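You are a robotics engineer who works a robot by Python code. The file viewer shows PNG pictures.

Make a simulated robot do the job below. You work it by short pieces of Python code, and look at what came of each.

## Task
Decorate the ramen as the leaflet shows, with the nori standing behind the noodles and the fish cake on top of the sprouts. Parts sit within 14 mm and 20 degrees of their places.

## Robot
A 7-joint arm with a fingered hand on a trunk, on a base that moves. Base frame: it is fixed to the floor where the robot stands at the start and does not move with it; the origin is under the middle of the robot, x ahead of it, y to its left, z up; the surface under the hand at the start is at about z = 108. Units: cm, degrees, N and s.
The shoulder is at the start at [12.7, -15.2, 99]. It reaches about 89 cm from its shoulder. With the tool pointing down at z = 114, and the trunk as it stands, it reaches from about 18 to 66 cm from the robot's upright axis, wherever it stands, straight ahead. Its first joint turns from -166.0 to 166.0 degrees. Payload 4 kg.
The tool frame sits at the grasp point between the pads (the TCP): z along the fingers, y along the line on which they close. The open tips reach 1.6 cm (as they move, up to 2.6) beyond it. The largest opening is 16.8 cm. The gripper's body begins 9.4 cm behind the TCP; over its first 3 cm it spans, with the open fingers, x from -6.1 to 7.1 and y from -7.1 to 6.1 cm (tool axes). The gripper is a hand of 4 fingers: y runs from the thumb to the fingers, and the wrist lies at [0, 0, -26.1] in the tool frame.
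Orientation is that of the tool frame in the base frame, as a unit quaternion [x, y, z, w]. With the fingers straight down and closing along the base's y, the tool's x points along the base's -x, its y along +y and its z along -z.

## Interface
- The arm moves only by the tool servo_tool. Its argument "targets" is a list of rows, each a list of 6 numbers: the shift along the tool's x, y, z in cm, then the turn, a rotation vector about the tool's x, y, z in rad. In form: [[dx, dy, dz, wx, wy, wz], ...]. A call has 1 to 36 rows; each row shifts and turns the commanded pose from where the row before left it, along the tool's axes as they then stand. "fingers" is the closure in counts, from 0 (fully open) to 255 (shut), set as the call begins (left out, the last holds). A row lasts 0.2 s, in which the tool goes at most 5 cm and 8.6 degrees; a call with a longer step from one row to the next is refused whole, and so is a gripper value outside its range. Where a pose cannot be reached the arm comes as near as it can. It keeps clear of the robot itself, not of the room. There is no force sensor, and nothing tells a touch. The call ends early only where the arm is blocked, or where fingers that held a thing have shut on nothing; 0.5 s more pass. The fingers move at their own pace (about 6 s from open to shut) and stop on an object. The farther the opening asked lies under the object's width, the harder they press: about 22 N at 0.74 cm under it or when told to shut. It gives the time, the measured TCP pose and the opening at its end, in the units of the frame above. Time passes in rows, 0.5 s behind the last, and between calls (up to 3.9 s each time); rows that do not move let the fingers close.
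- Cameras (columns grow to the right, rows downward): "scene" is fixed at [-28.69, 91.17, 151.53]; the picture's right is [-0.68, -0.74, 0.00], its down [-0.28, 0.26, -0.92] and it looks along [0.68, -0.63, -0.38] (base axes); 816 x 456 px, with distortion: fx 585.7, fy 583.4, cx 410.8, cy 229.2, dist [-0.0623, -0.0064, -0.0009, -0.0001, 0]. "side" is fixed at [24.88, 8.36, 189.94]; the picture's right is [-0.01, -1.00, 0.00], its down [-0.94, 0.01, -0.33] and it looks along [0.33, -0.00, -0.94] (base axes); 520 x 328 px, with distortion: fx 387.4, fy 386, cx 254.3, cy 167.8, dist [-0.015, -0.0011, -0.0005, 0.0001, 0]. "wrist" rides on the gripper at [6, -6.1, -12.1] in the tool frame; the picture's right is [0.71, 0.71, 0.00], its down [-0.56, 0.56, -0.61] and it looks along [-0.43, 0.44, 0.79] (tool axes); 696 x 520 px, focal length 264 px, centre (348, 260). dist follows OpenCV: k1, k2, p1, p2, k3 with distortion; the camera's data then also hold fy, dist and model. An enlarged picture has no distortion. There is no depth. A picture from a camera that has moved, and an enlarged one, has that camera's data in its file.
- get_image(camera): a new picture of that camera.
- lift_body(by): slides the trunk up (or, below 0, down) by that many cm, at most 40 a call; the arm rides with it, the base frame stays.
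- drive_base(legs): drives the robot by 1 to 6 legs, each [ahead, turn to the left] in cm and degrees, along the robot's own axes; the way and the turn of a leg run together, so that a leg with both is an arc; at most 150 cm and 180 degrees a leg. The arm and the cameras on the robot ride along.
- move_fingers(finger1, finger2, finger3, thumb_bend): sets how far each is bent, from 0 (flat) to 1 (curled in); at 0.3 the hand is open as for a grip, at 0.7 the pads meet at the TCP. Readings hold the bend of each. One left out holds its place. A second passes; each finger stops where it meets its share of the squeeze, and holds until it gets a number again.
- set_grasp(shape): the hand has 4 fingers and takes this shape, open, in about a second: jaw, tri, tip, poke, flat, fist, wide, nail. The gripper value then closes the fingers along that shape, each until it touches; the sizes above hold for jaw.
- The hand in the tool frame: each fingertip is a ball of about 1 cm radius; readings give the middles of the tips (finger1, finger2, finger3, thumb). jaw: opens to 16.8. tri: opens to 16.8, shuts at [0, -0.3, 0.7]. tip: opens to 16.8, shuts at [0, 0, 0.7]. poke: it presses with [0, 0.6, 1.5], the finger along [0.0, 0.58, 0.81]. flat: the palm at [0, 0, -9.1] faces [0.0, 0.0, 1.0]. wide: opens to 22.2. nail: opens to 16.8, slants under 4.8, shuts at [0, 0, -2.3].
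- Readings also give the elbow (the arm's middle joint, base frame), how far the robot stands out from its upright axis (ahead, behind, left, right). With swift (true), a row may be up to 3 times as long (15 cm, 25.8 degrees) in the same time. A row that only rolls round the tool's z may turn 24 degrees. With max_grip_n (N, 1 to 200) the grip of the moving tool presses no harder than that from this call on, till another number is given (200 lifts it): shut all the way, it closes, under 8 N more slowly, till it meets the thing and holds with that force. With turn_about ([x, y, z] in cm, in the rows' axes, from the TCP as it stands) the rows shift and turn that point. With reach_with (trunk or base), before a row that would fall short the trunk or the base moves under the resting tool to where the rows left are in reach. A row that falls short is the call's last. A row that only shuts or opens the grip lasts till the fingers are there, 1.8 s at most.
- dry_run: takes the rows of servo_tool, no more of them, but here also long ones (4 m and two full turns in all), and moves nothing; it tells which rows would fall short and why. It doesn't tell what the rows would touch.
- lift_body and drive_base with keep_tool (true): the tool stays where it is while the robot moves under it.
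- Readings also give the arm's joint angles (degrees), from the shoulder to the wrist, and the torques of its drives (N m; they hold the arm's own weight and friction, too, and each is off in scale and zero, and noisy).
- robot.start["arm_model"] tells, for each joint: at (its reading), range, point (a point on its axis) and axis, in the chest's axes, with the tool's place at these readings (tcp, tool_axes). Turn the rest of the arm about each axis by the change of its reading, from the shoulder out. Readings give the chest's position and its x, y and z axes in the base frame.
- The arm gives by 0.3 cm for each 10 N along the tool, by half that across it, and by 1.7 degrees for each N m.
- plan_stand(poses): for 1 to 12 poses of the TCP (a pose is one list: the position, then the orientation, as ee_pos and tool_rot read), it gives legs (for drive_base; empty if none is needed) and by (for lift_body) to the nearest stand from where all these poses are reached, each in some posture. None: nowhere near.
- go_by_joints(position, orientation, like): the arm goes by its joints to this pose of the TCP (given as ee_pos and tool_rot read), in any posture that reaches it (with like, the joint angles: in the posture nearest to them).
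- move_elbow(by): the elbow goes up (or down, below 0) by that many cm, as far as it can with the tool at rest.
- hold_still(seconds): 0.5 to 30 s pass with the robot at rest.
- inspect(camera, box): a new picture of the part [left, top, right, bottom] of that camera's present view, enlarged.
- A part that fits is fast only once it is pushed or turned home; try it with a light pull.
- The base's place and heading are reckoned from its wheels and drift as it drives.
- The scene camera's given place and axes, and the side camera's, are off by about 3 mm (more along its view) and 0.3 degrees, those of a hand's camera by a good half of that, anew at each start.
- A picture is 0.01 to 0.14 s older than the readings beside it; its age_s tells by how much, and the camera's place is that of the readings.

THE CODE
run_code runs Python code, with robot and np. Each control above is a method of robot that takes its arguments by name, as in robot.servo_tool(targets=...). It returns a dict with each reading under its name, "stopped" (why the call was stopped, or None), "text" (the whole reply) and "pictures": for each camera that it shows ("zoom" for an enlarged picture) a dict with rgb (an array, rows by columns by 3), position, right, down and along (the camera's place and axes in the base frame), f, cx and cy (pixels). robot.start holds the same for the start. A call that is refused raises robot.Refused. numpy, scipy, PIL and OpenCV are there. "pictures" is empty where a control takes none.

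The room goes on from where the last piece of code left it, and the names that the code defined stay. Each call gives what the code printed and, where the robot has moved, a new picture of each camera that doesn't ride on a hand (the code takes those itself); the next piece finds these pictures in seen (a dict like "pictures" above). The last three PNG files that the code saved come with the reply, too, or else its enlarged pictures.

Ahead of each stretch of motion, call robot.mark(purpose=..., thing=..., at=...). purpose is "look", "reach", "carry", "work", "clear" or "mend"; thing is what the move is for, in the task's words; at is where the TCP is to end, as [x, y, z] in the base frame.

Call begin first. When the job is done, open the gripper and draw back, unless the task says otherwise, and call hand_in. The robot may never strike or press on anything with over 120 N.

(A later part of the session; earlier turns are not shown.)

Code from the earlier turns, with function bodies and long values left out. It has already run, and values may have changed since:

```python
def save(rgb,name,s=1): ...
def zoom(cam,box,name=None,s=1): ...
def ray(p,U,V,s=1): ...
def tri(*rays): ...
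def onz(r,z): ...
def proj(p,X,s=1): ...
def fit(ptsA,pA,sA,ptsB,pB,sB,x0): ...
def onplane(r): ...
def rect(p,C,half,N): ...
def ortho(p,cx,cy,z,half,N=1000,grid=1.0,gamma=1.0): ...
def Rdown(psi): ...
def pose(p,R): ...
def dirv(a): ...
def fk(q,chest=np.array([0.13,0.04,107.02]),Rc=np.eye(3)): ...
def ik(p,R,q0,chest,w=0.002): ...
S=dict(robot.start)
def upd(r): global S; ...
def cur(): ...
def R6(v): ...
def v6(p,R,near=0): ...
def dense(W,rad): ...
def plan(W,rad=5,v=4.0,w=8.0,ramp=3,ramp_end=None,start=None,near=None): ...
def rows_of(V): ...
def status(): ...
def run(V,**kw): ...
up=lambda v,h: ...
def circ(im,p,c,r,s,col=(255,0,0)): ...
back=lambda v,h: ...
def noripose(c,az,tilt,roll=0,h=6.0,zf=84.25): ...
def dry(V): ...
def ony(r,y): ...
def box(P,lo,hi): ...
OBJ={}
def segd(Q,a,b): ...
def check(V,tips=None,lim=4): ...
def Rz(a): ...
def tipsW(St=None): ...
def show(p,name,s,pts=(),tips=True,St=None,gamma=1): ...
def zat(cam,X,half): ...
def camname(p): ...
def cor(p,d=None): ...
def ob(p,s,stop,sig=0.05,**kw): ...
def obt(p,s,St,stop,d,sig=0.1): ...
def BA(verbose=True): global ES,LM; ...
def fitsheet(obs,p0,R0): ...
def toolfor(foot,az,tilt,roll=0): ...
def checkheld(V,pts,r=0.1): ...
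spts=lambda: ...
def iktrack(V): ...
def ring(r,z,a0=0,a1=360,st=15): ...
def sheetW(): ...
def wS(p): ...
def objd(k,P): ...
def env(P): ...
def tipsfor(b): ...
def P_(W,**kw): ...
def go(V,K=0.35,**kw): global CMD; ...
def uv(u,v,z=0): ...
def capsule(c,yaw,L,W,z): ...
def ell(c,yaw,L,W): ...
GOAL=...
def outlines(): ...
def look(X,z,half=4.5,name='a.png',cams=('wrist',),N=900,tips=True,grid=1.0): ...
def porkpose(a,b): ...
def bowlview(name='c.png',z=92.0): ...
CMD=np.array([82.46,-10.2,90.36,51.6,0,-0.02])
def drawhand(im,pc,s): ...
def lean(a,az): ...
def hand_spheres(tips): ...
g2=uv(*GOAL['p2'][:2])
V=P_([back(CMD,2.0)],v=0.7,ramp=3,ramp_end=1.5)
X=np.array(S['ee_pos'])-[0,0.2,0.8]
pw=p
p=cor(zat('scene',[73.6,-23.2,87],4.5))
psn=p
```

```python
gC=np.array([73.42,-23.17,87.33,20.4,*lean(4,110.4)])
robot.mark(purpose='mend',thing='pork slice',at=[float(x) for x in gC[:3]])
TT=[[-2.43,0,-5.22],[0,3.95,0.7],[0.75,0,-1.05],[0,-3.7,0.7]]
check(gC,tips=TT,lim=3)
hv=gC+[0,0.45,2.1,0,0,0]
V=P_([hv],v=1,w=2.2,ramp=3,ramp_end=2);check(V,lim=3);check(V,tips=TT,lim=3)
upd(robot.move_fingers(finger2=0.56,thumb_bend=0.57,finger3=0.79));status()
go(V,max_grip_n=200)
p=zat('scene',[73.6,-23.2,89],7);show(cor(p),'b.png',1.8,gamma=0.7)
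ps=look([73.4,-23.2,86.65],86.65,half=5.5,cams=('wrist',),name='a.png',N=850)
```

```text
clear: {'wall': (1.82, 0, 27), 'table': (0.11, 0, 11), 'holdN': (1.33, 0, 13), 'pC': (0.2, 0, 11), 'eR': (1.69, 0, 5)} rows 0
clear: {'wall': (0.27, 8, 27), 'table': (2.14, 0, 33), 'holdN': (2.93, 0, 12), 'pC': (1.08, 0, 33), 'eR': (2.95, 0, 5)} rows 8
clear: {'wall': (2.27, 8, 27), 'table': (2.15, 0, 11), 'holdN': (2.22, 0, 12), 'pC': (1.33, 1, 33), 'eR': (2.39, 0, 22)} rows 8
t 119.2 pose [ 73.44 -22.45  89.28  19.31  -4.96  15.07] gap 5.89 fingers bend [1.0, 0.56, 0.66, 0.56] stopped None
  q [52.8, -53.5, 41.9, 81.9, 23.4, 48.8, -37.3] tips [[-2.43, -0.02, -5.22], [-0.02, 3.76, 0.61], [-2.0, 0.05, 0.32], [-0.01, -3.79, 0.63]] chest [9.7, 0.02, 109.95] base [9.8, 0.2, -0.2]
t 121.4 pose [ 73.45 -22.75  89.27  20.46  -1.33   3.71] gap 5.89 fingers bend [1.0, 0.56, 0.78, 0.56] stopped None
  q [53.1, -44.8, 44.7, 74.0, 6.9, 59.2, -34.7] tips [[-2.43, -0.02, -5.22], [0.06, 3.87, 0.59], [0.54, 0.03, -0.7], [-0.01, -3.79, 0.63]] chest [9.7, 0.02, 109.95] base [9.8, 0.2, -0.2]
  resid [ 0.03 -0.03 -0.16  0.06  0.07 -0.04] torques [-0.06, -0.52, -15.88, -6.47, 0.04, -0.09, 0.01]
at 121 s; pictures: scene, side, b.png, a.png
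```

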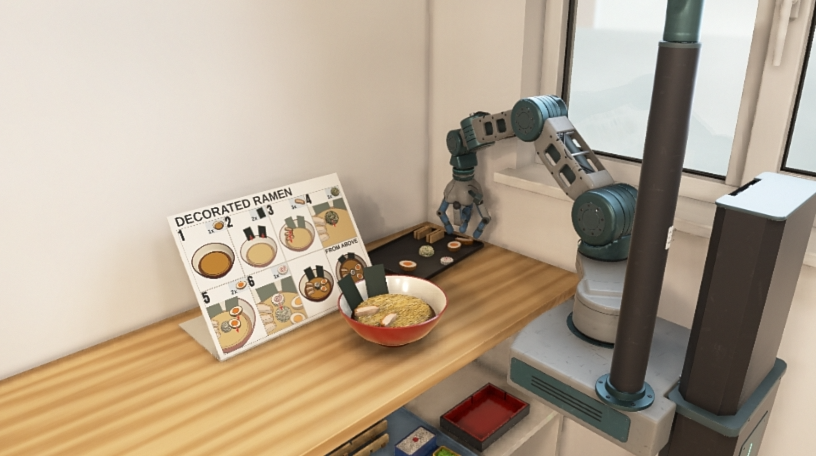

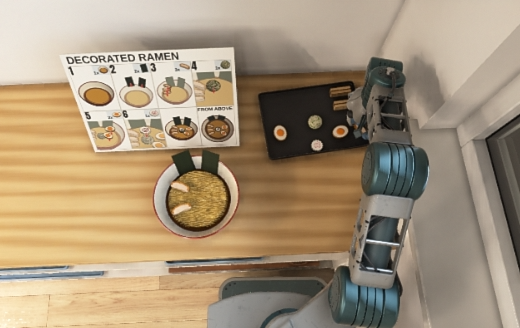

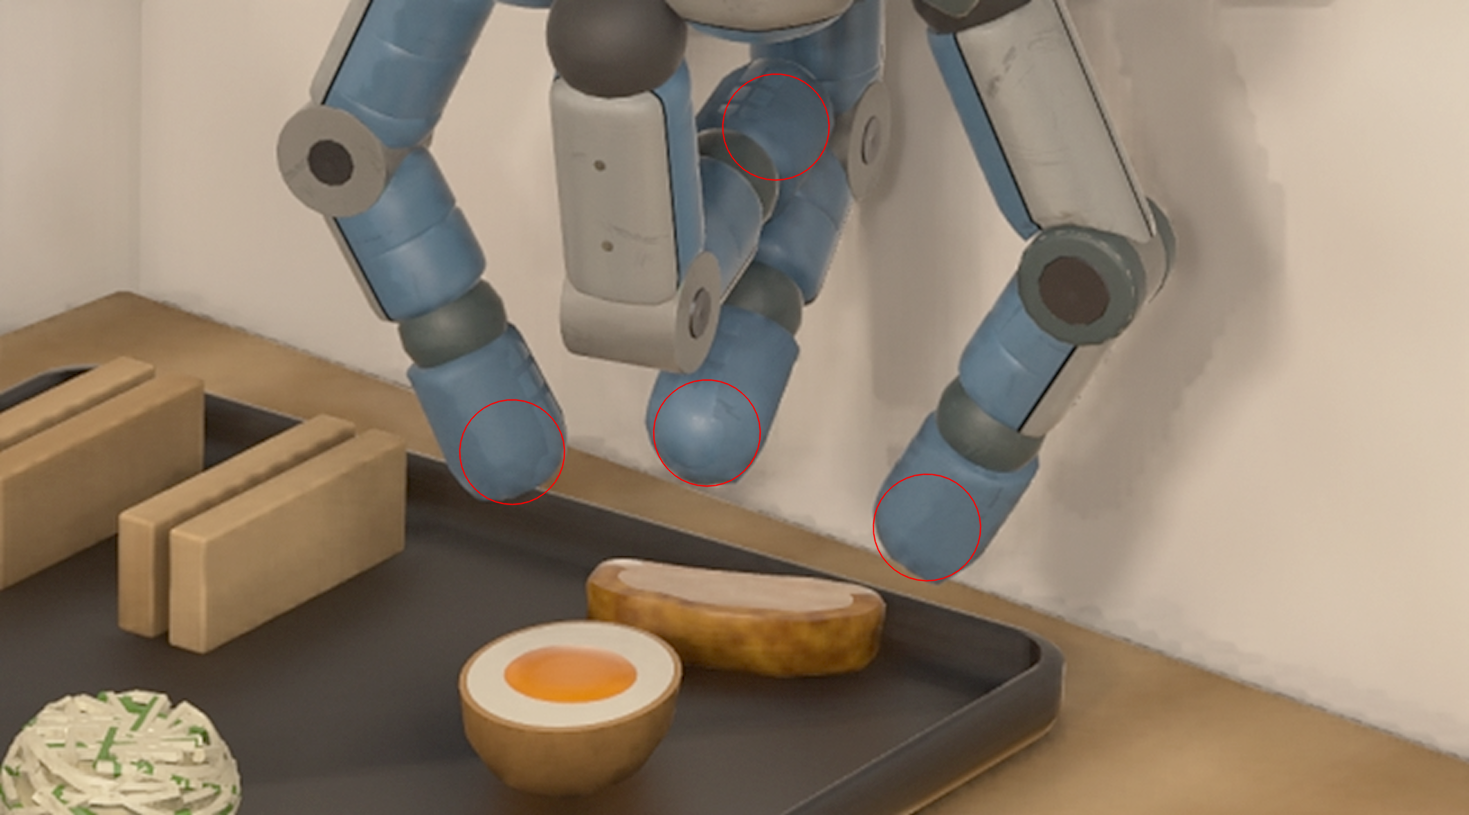

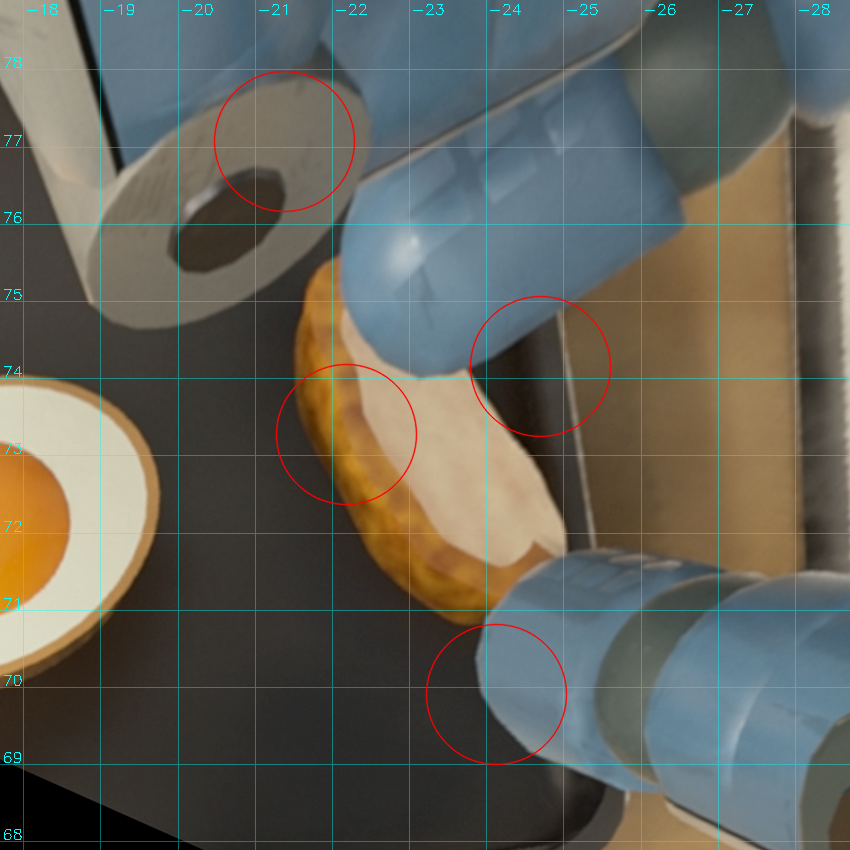

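```python
CMD[2]=89.31
gC=np.array([73.48,-23.17,87.33,20.6,*lean(4,110.4)])
V=P_([gC+[0,0.05,0.9,0,0,0],gC],v=0.7,ramp=2,ramp_end=3,rad=0.5);check(V,lim=2)
go(V,max_grip_n=16)
p=zat('scene',[73.6,-23.2,88],7);show(cor(p),'b.png',1.8,gamma=0.7)
ps=look([73.4,-23.2,86.65],86.65,half=5.5,cams=('wrist',),name='a.png',N=850)
```

```text
clear: {'wall': (1.78, 6, 27), 'table': (0.18, 6, 33), 'holdN': (1.34, 6, 13), 'pC': (0.18, 6, 11), 'eR': (1.69, 6, 5)} rows 6
t 122.9 pose [ 73.46 -23.2   87.35  20.46  -1.33   3.71] gap 5.89 fingers bend [1.0, 0.56, 0.78, 0.56] stopped None
  q [53.1, -44.2, 47.0, 74.3, 6.4, 56.6, -34.6] tips [[-2.43, -0.02, -5.22], [0.06, 3.87, 0.59], [0.54, 0.03, -0.7], [-0.01, -3.79, 0.63]] chest [9.7, 0.02, 109.95] base [9.8, 0.2, -0.2]
  resid [-0.02 -0.03  0.02 -0.14  0.07 -0.04] torques [0.22, -0.39, -16.08, -6.1, 0.2, -0.06, 0.01]
at 123 s; pictures: scene, side, b.png, a.png
```

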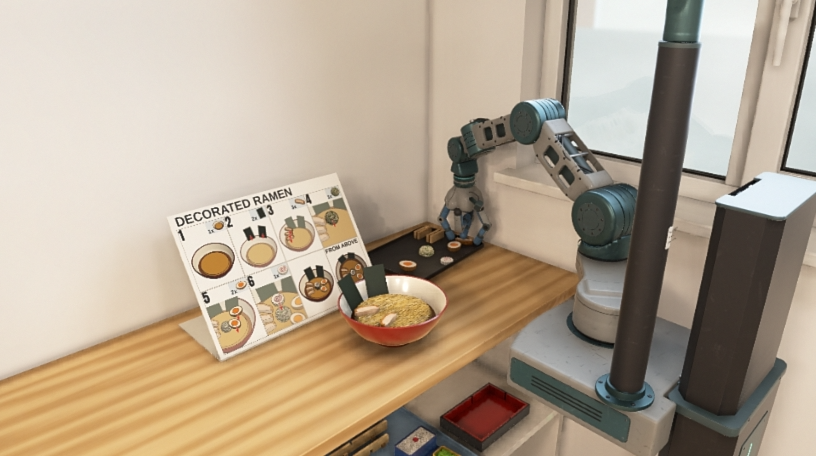

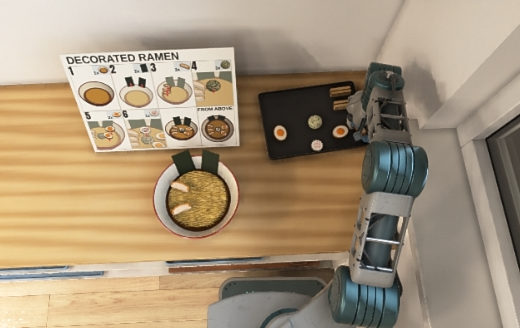

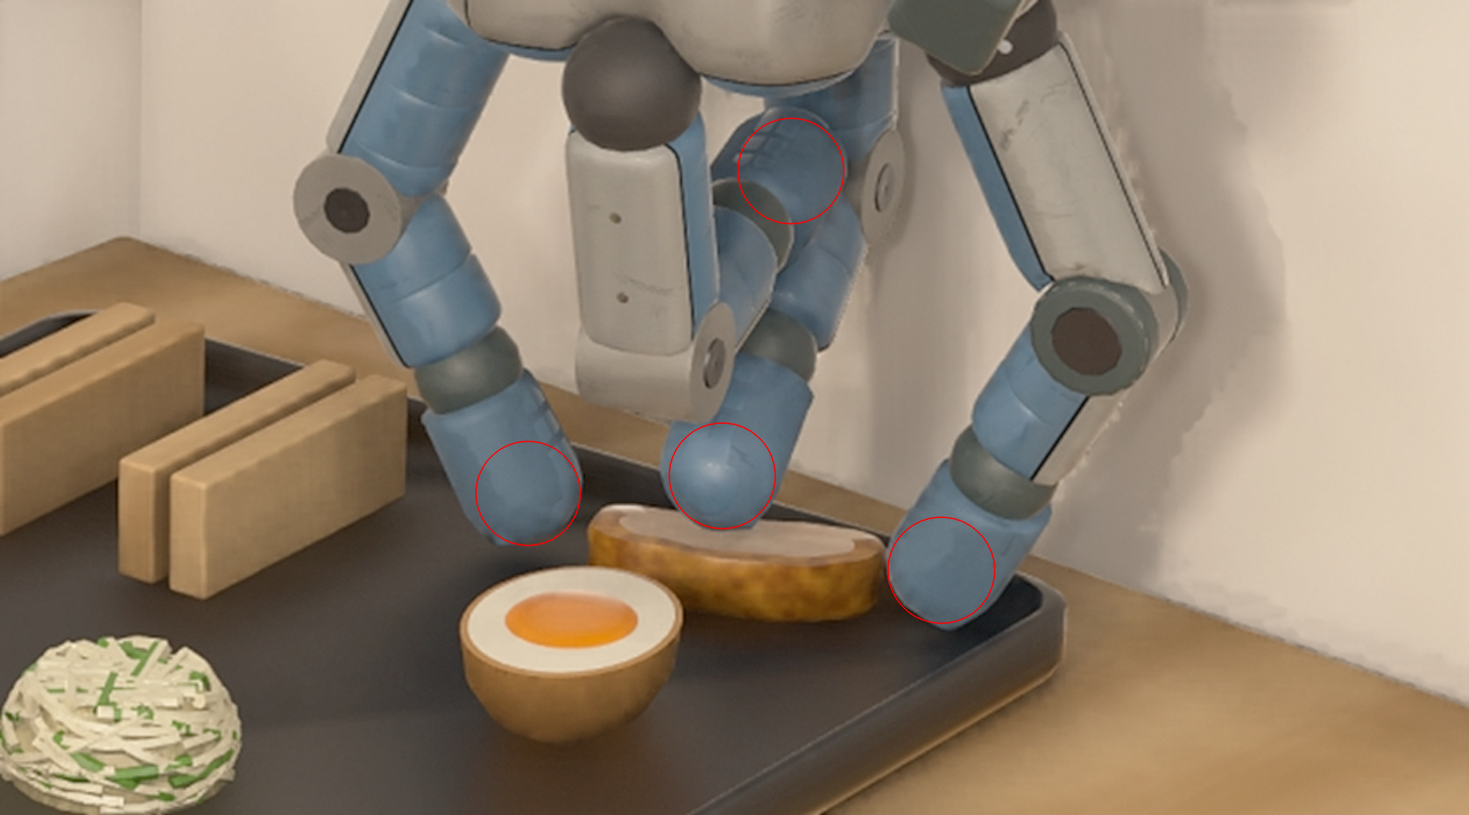

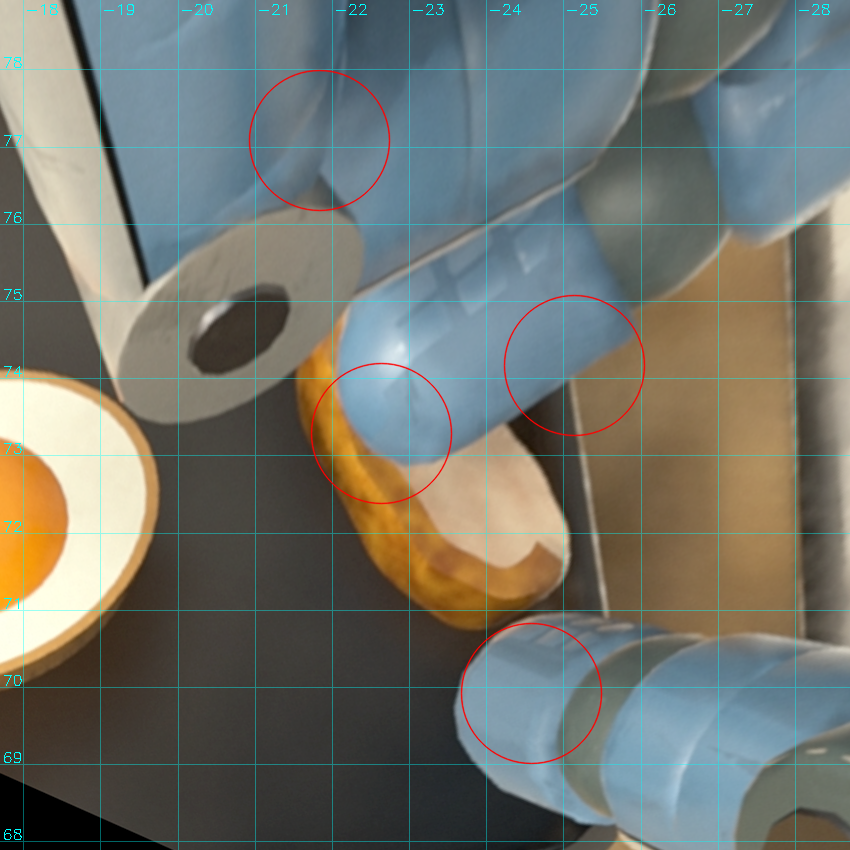

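```python
upd(robot.move_fingers(finger2=0.64,thumb_bend=0.625));status();print(S['joint torques'])
p=zat('scene',[73.6,-23.2,88],7);show(cor(p),'b.png',1.8,gamma=0.7)
ps=look([73.4,-23.2,86.65],86.65,half=5.5,cams=('wrist',),name='a.png',N=850)
```

```text
t 124.2 pose [ 73.53 -23.27  87.73  20.46  -1.74   3.72] gap 5.25 fingers bend [1.0, 0.55, 0.78, 0.62] stopped None
  q [53.3, -44.4, 46.6, 74.4, 6.2, 56.5, -34.5] tips [[-2.43, -0.02, -5.22], [-0.02, 4.0, 1.03], [0.54, 0.03, -0.7], [0.01, -2.46, 0.58]] chest [9.66, 0.03, 109.96] base [9.8, 0.2, -0.2]
[-0.43, -0.41, -13.67, -5.14, -0.08, -0.02, 0.03]
at 124 s; pictures: scene, side, b.png, a.png
```

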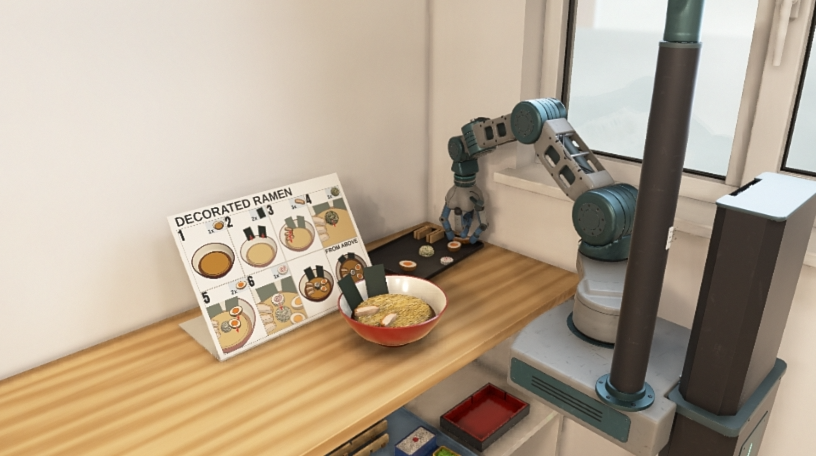

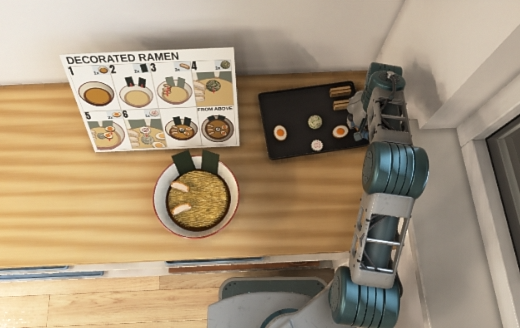

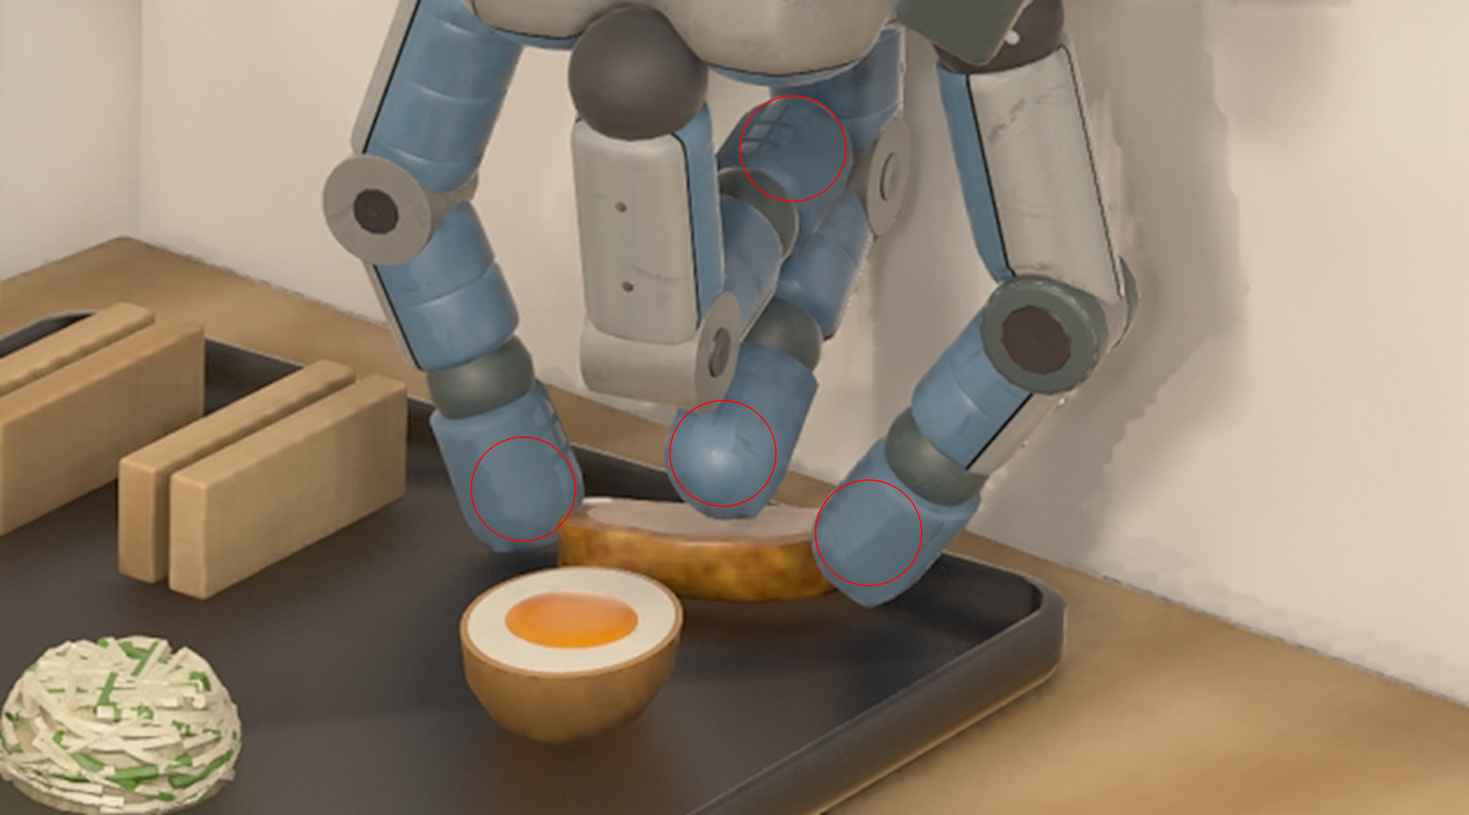

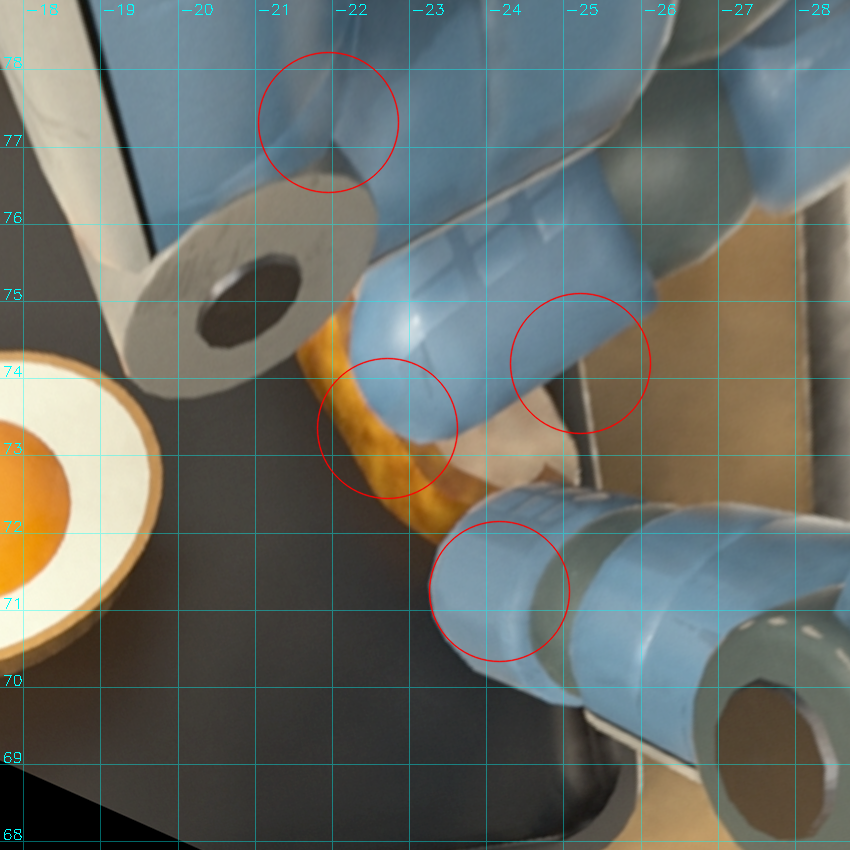

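```python
robot.mark(purpose='carry',thing='pork slice',at=[float(g2[0]),float(g2[1]),92.85])
V=np.array([CMD+[0,dy,dz,0,0,0] for dy,dz in ((0,0),(0,0.12),(0.02,0.27),(0.05,0.45),(0.1,0.7),(0.17,1.0),(0.25,1.3),(0.3,1.5))]);go(V)
p=zat('scene',[73.6,-23.2,88],7);show(cor(p),'b.png',1.8,gamma=0.7)
X=np.array(S['ee_pos'])-[0,0,0.75]
ps=look(X,X[2],half=5.5,cams=('wrist',),name='a.png',N=850)
```

```text
t 125.9 pose [ 73.52 -22.93  88.92  20.3   -1.48   3.69] gap 5.33 fingers bend [1.0, 0.59, 0.78, 0.62] stopped None
  q [52.8, -44.2, 45.1, 74.3, 6.7, 58.4, -34.7] tips [[-2.43, -0.02, -5.22], [0.0, 3.07, 1.01], [0.54, 0.03, -0.7], [-0.04, -2.65, 0.73]] chest [9.69, 0.02, 109.95] base [9.8, 0.2, -0.2]
  resid [ 0.05 -0.05  0.08 -0.25 -0.11 -0.05] torques [-0.28, 0.18, -15.58, -6.74, 0.22, 0.08, -0.02]
at 126 s; pictures: scene, side, b.png, a.png
```

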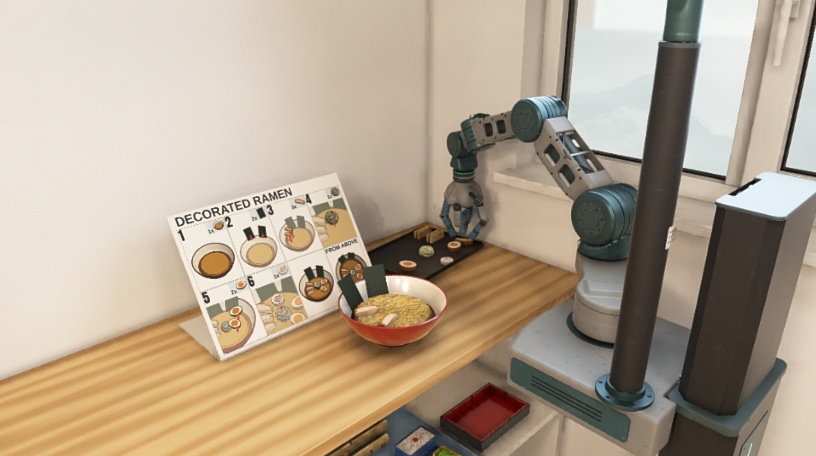

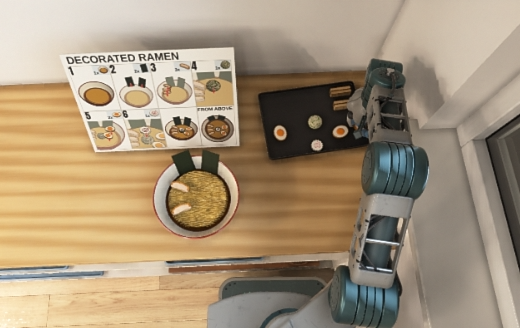

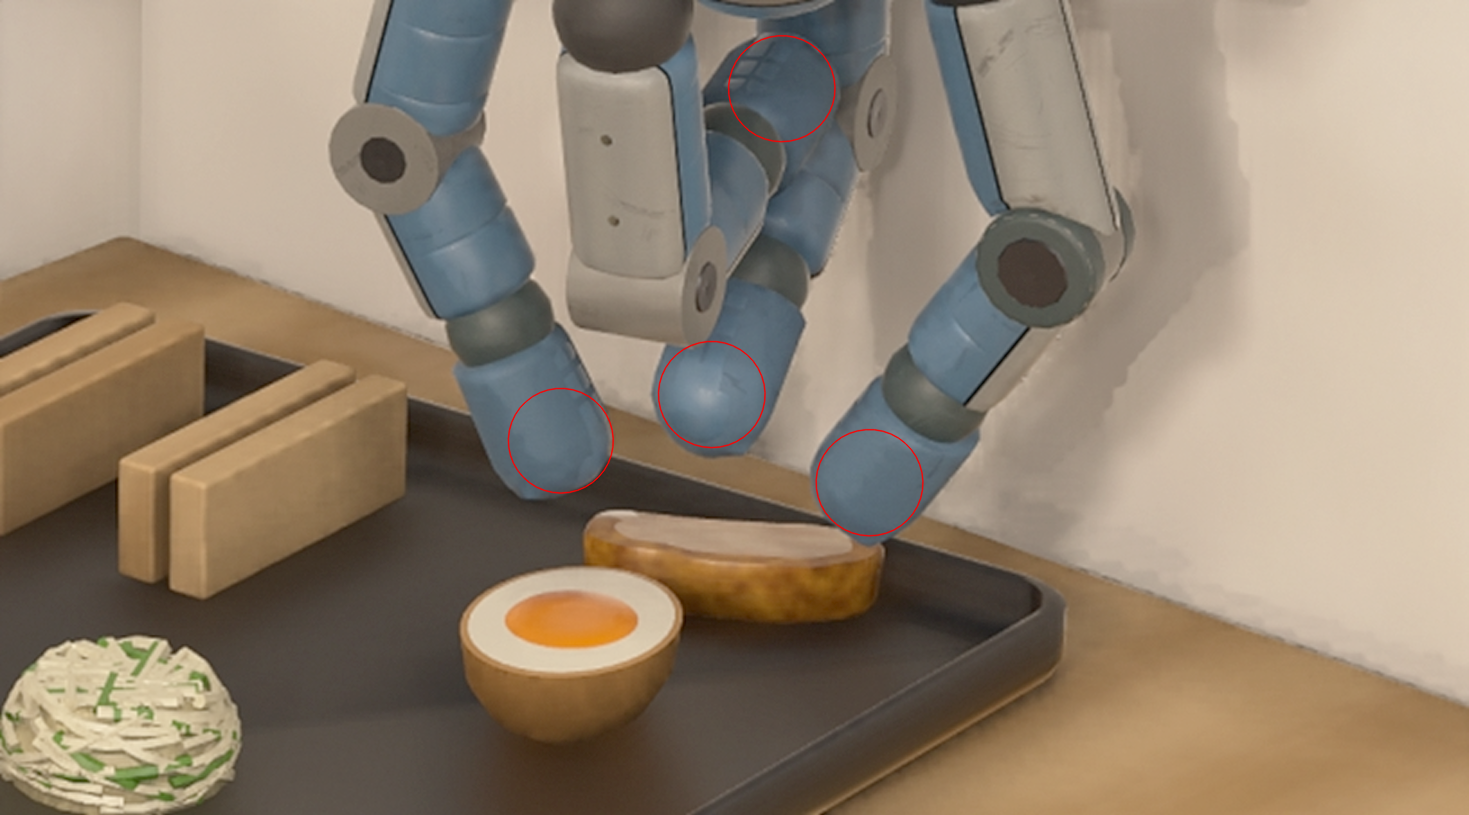

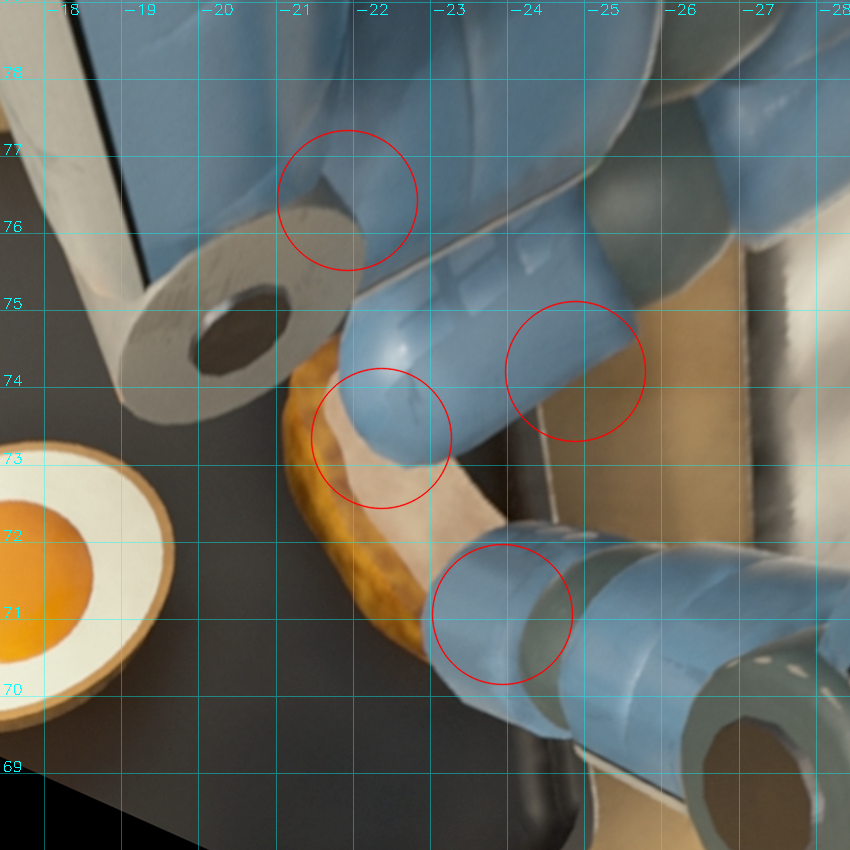

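```python
p=cor(wS(zat('wrist',[73.3,-23.3,86.6],5.5)));pw=p;a=ortho(p,73.5,-23.0,86.65,4,880,gamma=0.55,grid=1)
p=cor(zat('scene',[73.6,-23.2,87],4.5));b=ortho(p,73.5,-23.0,86.65,4,880,gamma=0.7,grid=1);save(np.hstack([a,b]),'a.png')
c=ortho(psn,73.5,-23.0,86.65,4,880,gamma=0.7,grid=1)
p=cor(zat('side',[73.5,-23,86.6],6));d=ortho(p,73.5,-23.0,86.65,4,880,gamma=0.7,grid=1);save(np.hstack([d,c]),'b.png')
```

```text
at 126 s; pictures: a.png, b.png
```

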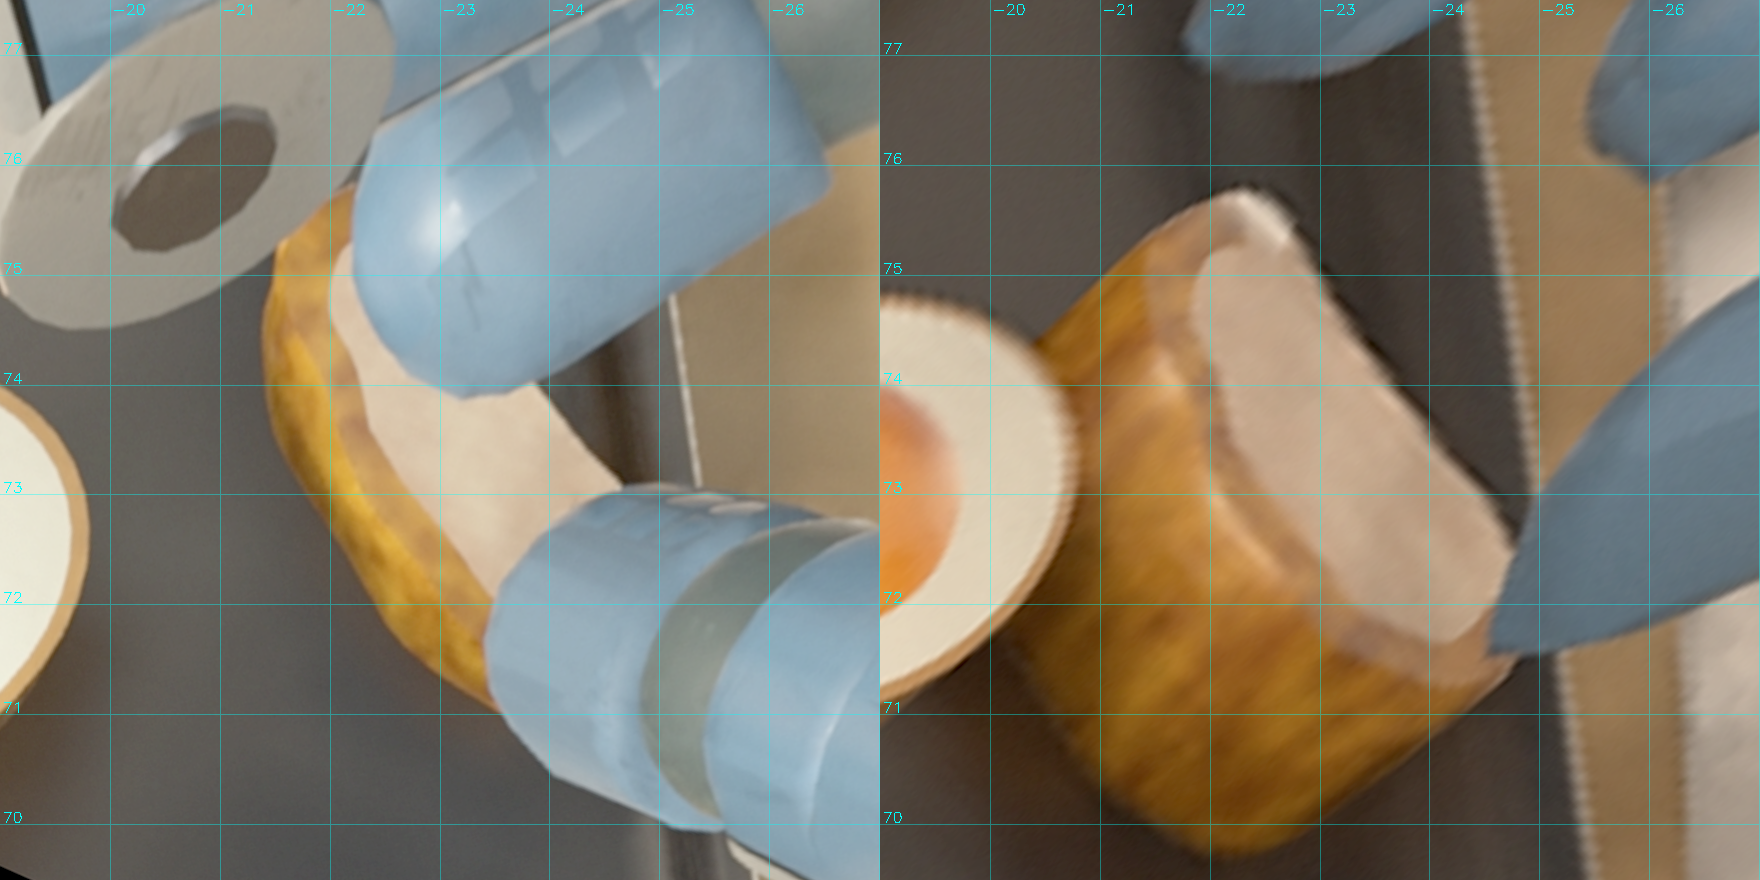

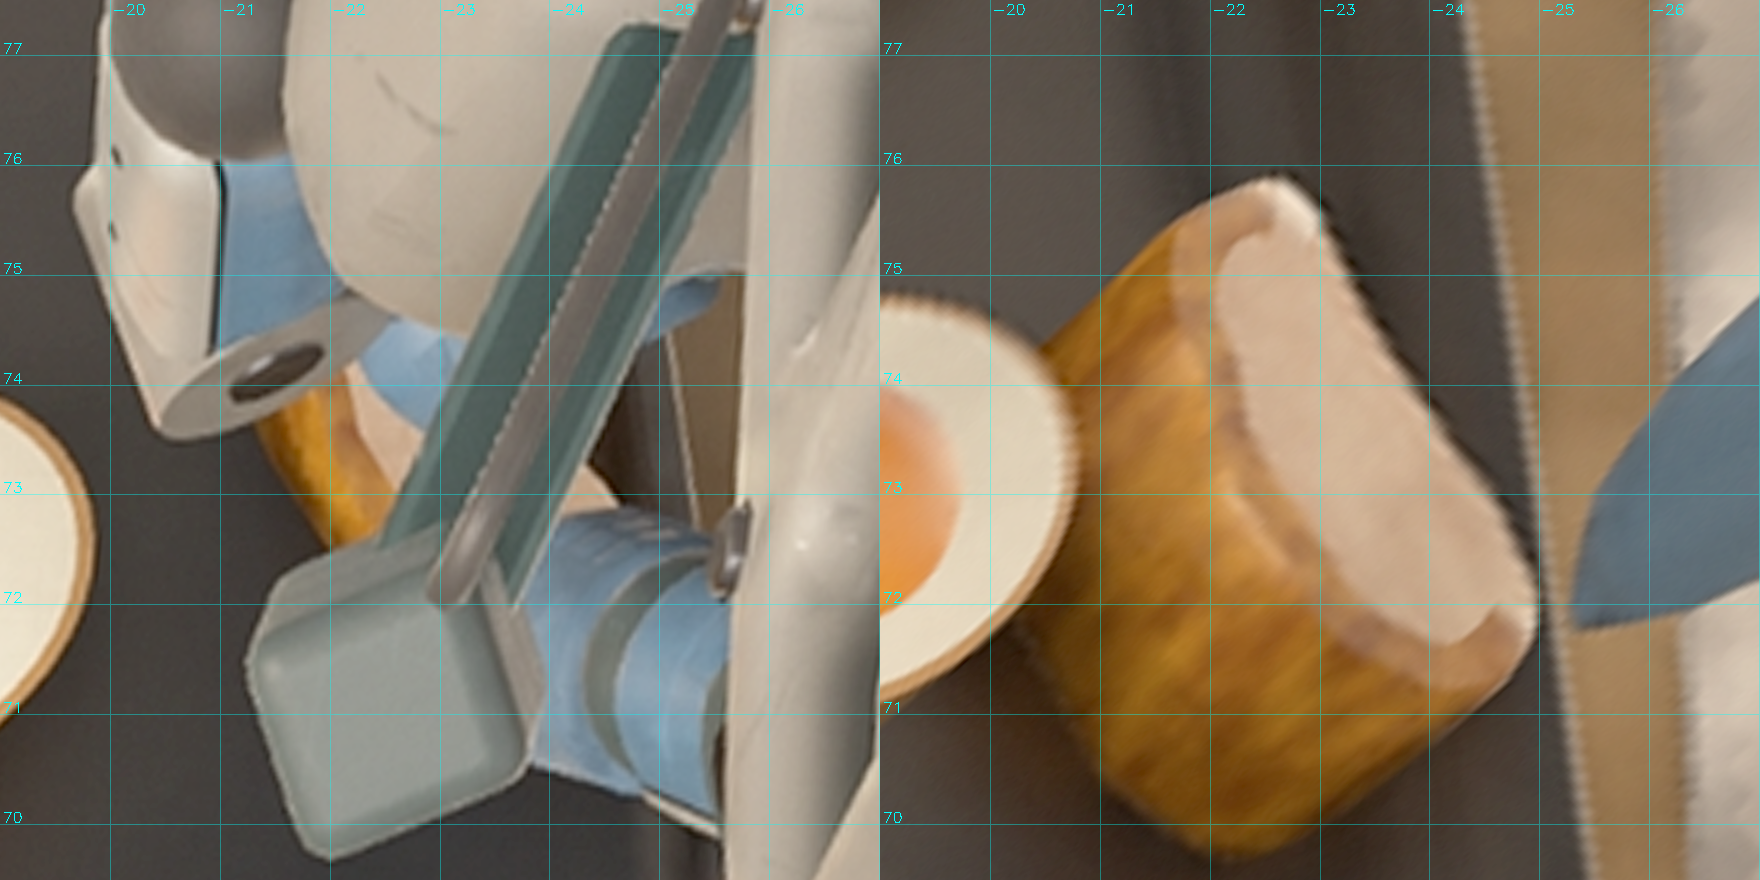

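```python
def tcp_from_f2(x,y,psi,z,r=2.25): 
    c=np.array([x,y,0])-r*dirv(psi)+0.05*dirv(psi+90);return np.array([c[0],c[1],z,psi,*lean(4,psi+90)])
a=tcp_from_f2(73.9,-20.4,27,87.55);b=tcp_from_f2(74.42,-21.95,12,87.55)
OBJ['pC']=(np.array([73.28,-23.1,86.1]),Rz(123),np.array([0.85,2.5,0.55]))
hv=np.array([73.5,-23.4,89.2,12,*lean(4,102)])
V1=P_([up(a,1.6),a],v=1.1,w=4,ramp=2,ramp_end=2,rad=0.6)
V2=plan([b],start=V1[-1],v=0.3,w=3.5,ramp=1.5,ramp_end=2)
V3=plan([b+[0,0.35,1.7,0,0,0],hv],start=V2[-1],v=1.2,w=4,ramp=2,ramp_end=2,rad=0.7)
TT=[[-2.43,0,-5.22],[0,2.25,0.8],[0.54,0,-0.7],[0,-2.62,0.7]]
check(V1,tips=TT,lim=2);check(V1,lim=2);check(V2,tips=TT,lim=2);check(V3,tips=TT,lim=2);print(a,b)
```

```text
clear: {'table': (0.23, 6, 11), 'pC': (0.11, 6, 11), 'eR': (0.34, 6, 11)} rows 6
clear: {'table': (0.02, 6, 11), 'pC': (0.05, 6, 11), 'eR': (0.53, 6, 22)} rows 6
clear: {'table': (0.23, 0, 11), 'pC': (-0.87, 4, 11), 'eR': (0.34, 0, 11)} rows 6
clear: {'wall': (1.39, 5, 27), 'table': (0.23, 0, 11), 'pC': (-0.87, 0, 11), 'eR': (1.32, 0, 22)} rows 5
[ 71.87 -21.38  87.55  27.    -1.82   3.56] [ 72.21 -22.37  87.55  12.    -0.83   3.91]
at 126 s; pictures: none, as the robot has not moved
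```

```python
a=tcp_from_f2(74.0,-20.4,27,87.57);b=tcp_from_f2(74.5,-21.93,12,87.57)
V1=P_([up(a,1.6),a],v=1.1,w=4,ramp=2,ramp_end=2,rad=0.6)
V2=plan([b],start=V1[-1],v=0.3,w=3.5,ramp=1.5,ramp_end=2)
V3=plan([b+[0,0.35,1.7,0,0,0],hv],start=V2[-1],v=1.2,w=4,ramp=2.5,ramp_end=2,rad=0.7)
robot.mark(purpose='mend',thing='pork slice',at=[float(x) for x in hv[:3]])
go(np.vstack([V1,V2[1:],V3[1:]]),max_grip_n=200)
p=cor(wS(zat('wrist',[73.3,-23.3,86.6],5.5)));pw=p;a_=ortho(p,73.5,-23.0,86.65,4,880,gamma=0.55,grid=1)
p=cor(zat('scene',[73.6,-23.2,87],4.5));b_=ortho(p,73.5,-23.0,86.65,4,880,gamma=0.7,grid=1);save(np.hstack([a_,b_]),'a.png')
p=zat('scene',[73.6,-23.2,88],7);show(cor(p),'b.png',1.8,gamma=0.7)
```

```text
t 129.5 pose [ 73.55 -23.45  89.37  12.02  -0.82   3.91] gap 5.33 fingers bend [1.0, 0.59, 0.78, 0.62] stopped None
  q [53.0, -44.1, 45.9, 72.3, 7.6, 60.2, -27.5] tips [[-2.43, -0.02, -5.22], [0.0, 3.07, 1.01], [0.54, 0.03, -0.7], [-0.04, -2.65, 0.73]] chest [9.71, 0.02, 109.97] base [9.8, 0.2, -0.2]
  resid [ 0.05 -0.05  0.17  0.02  0.01 -0.01] torques [-0.41, 0.01, -15.95, -6.52, 0.32, 0.05, -0.02]
at 130 s; pictures: scene, side, a.png, b.png
```

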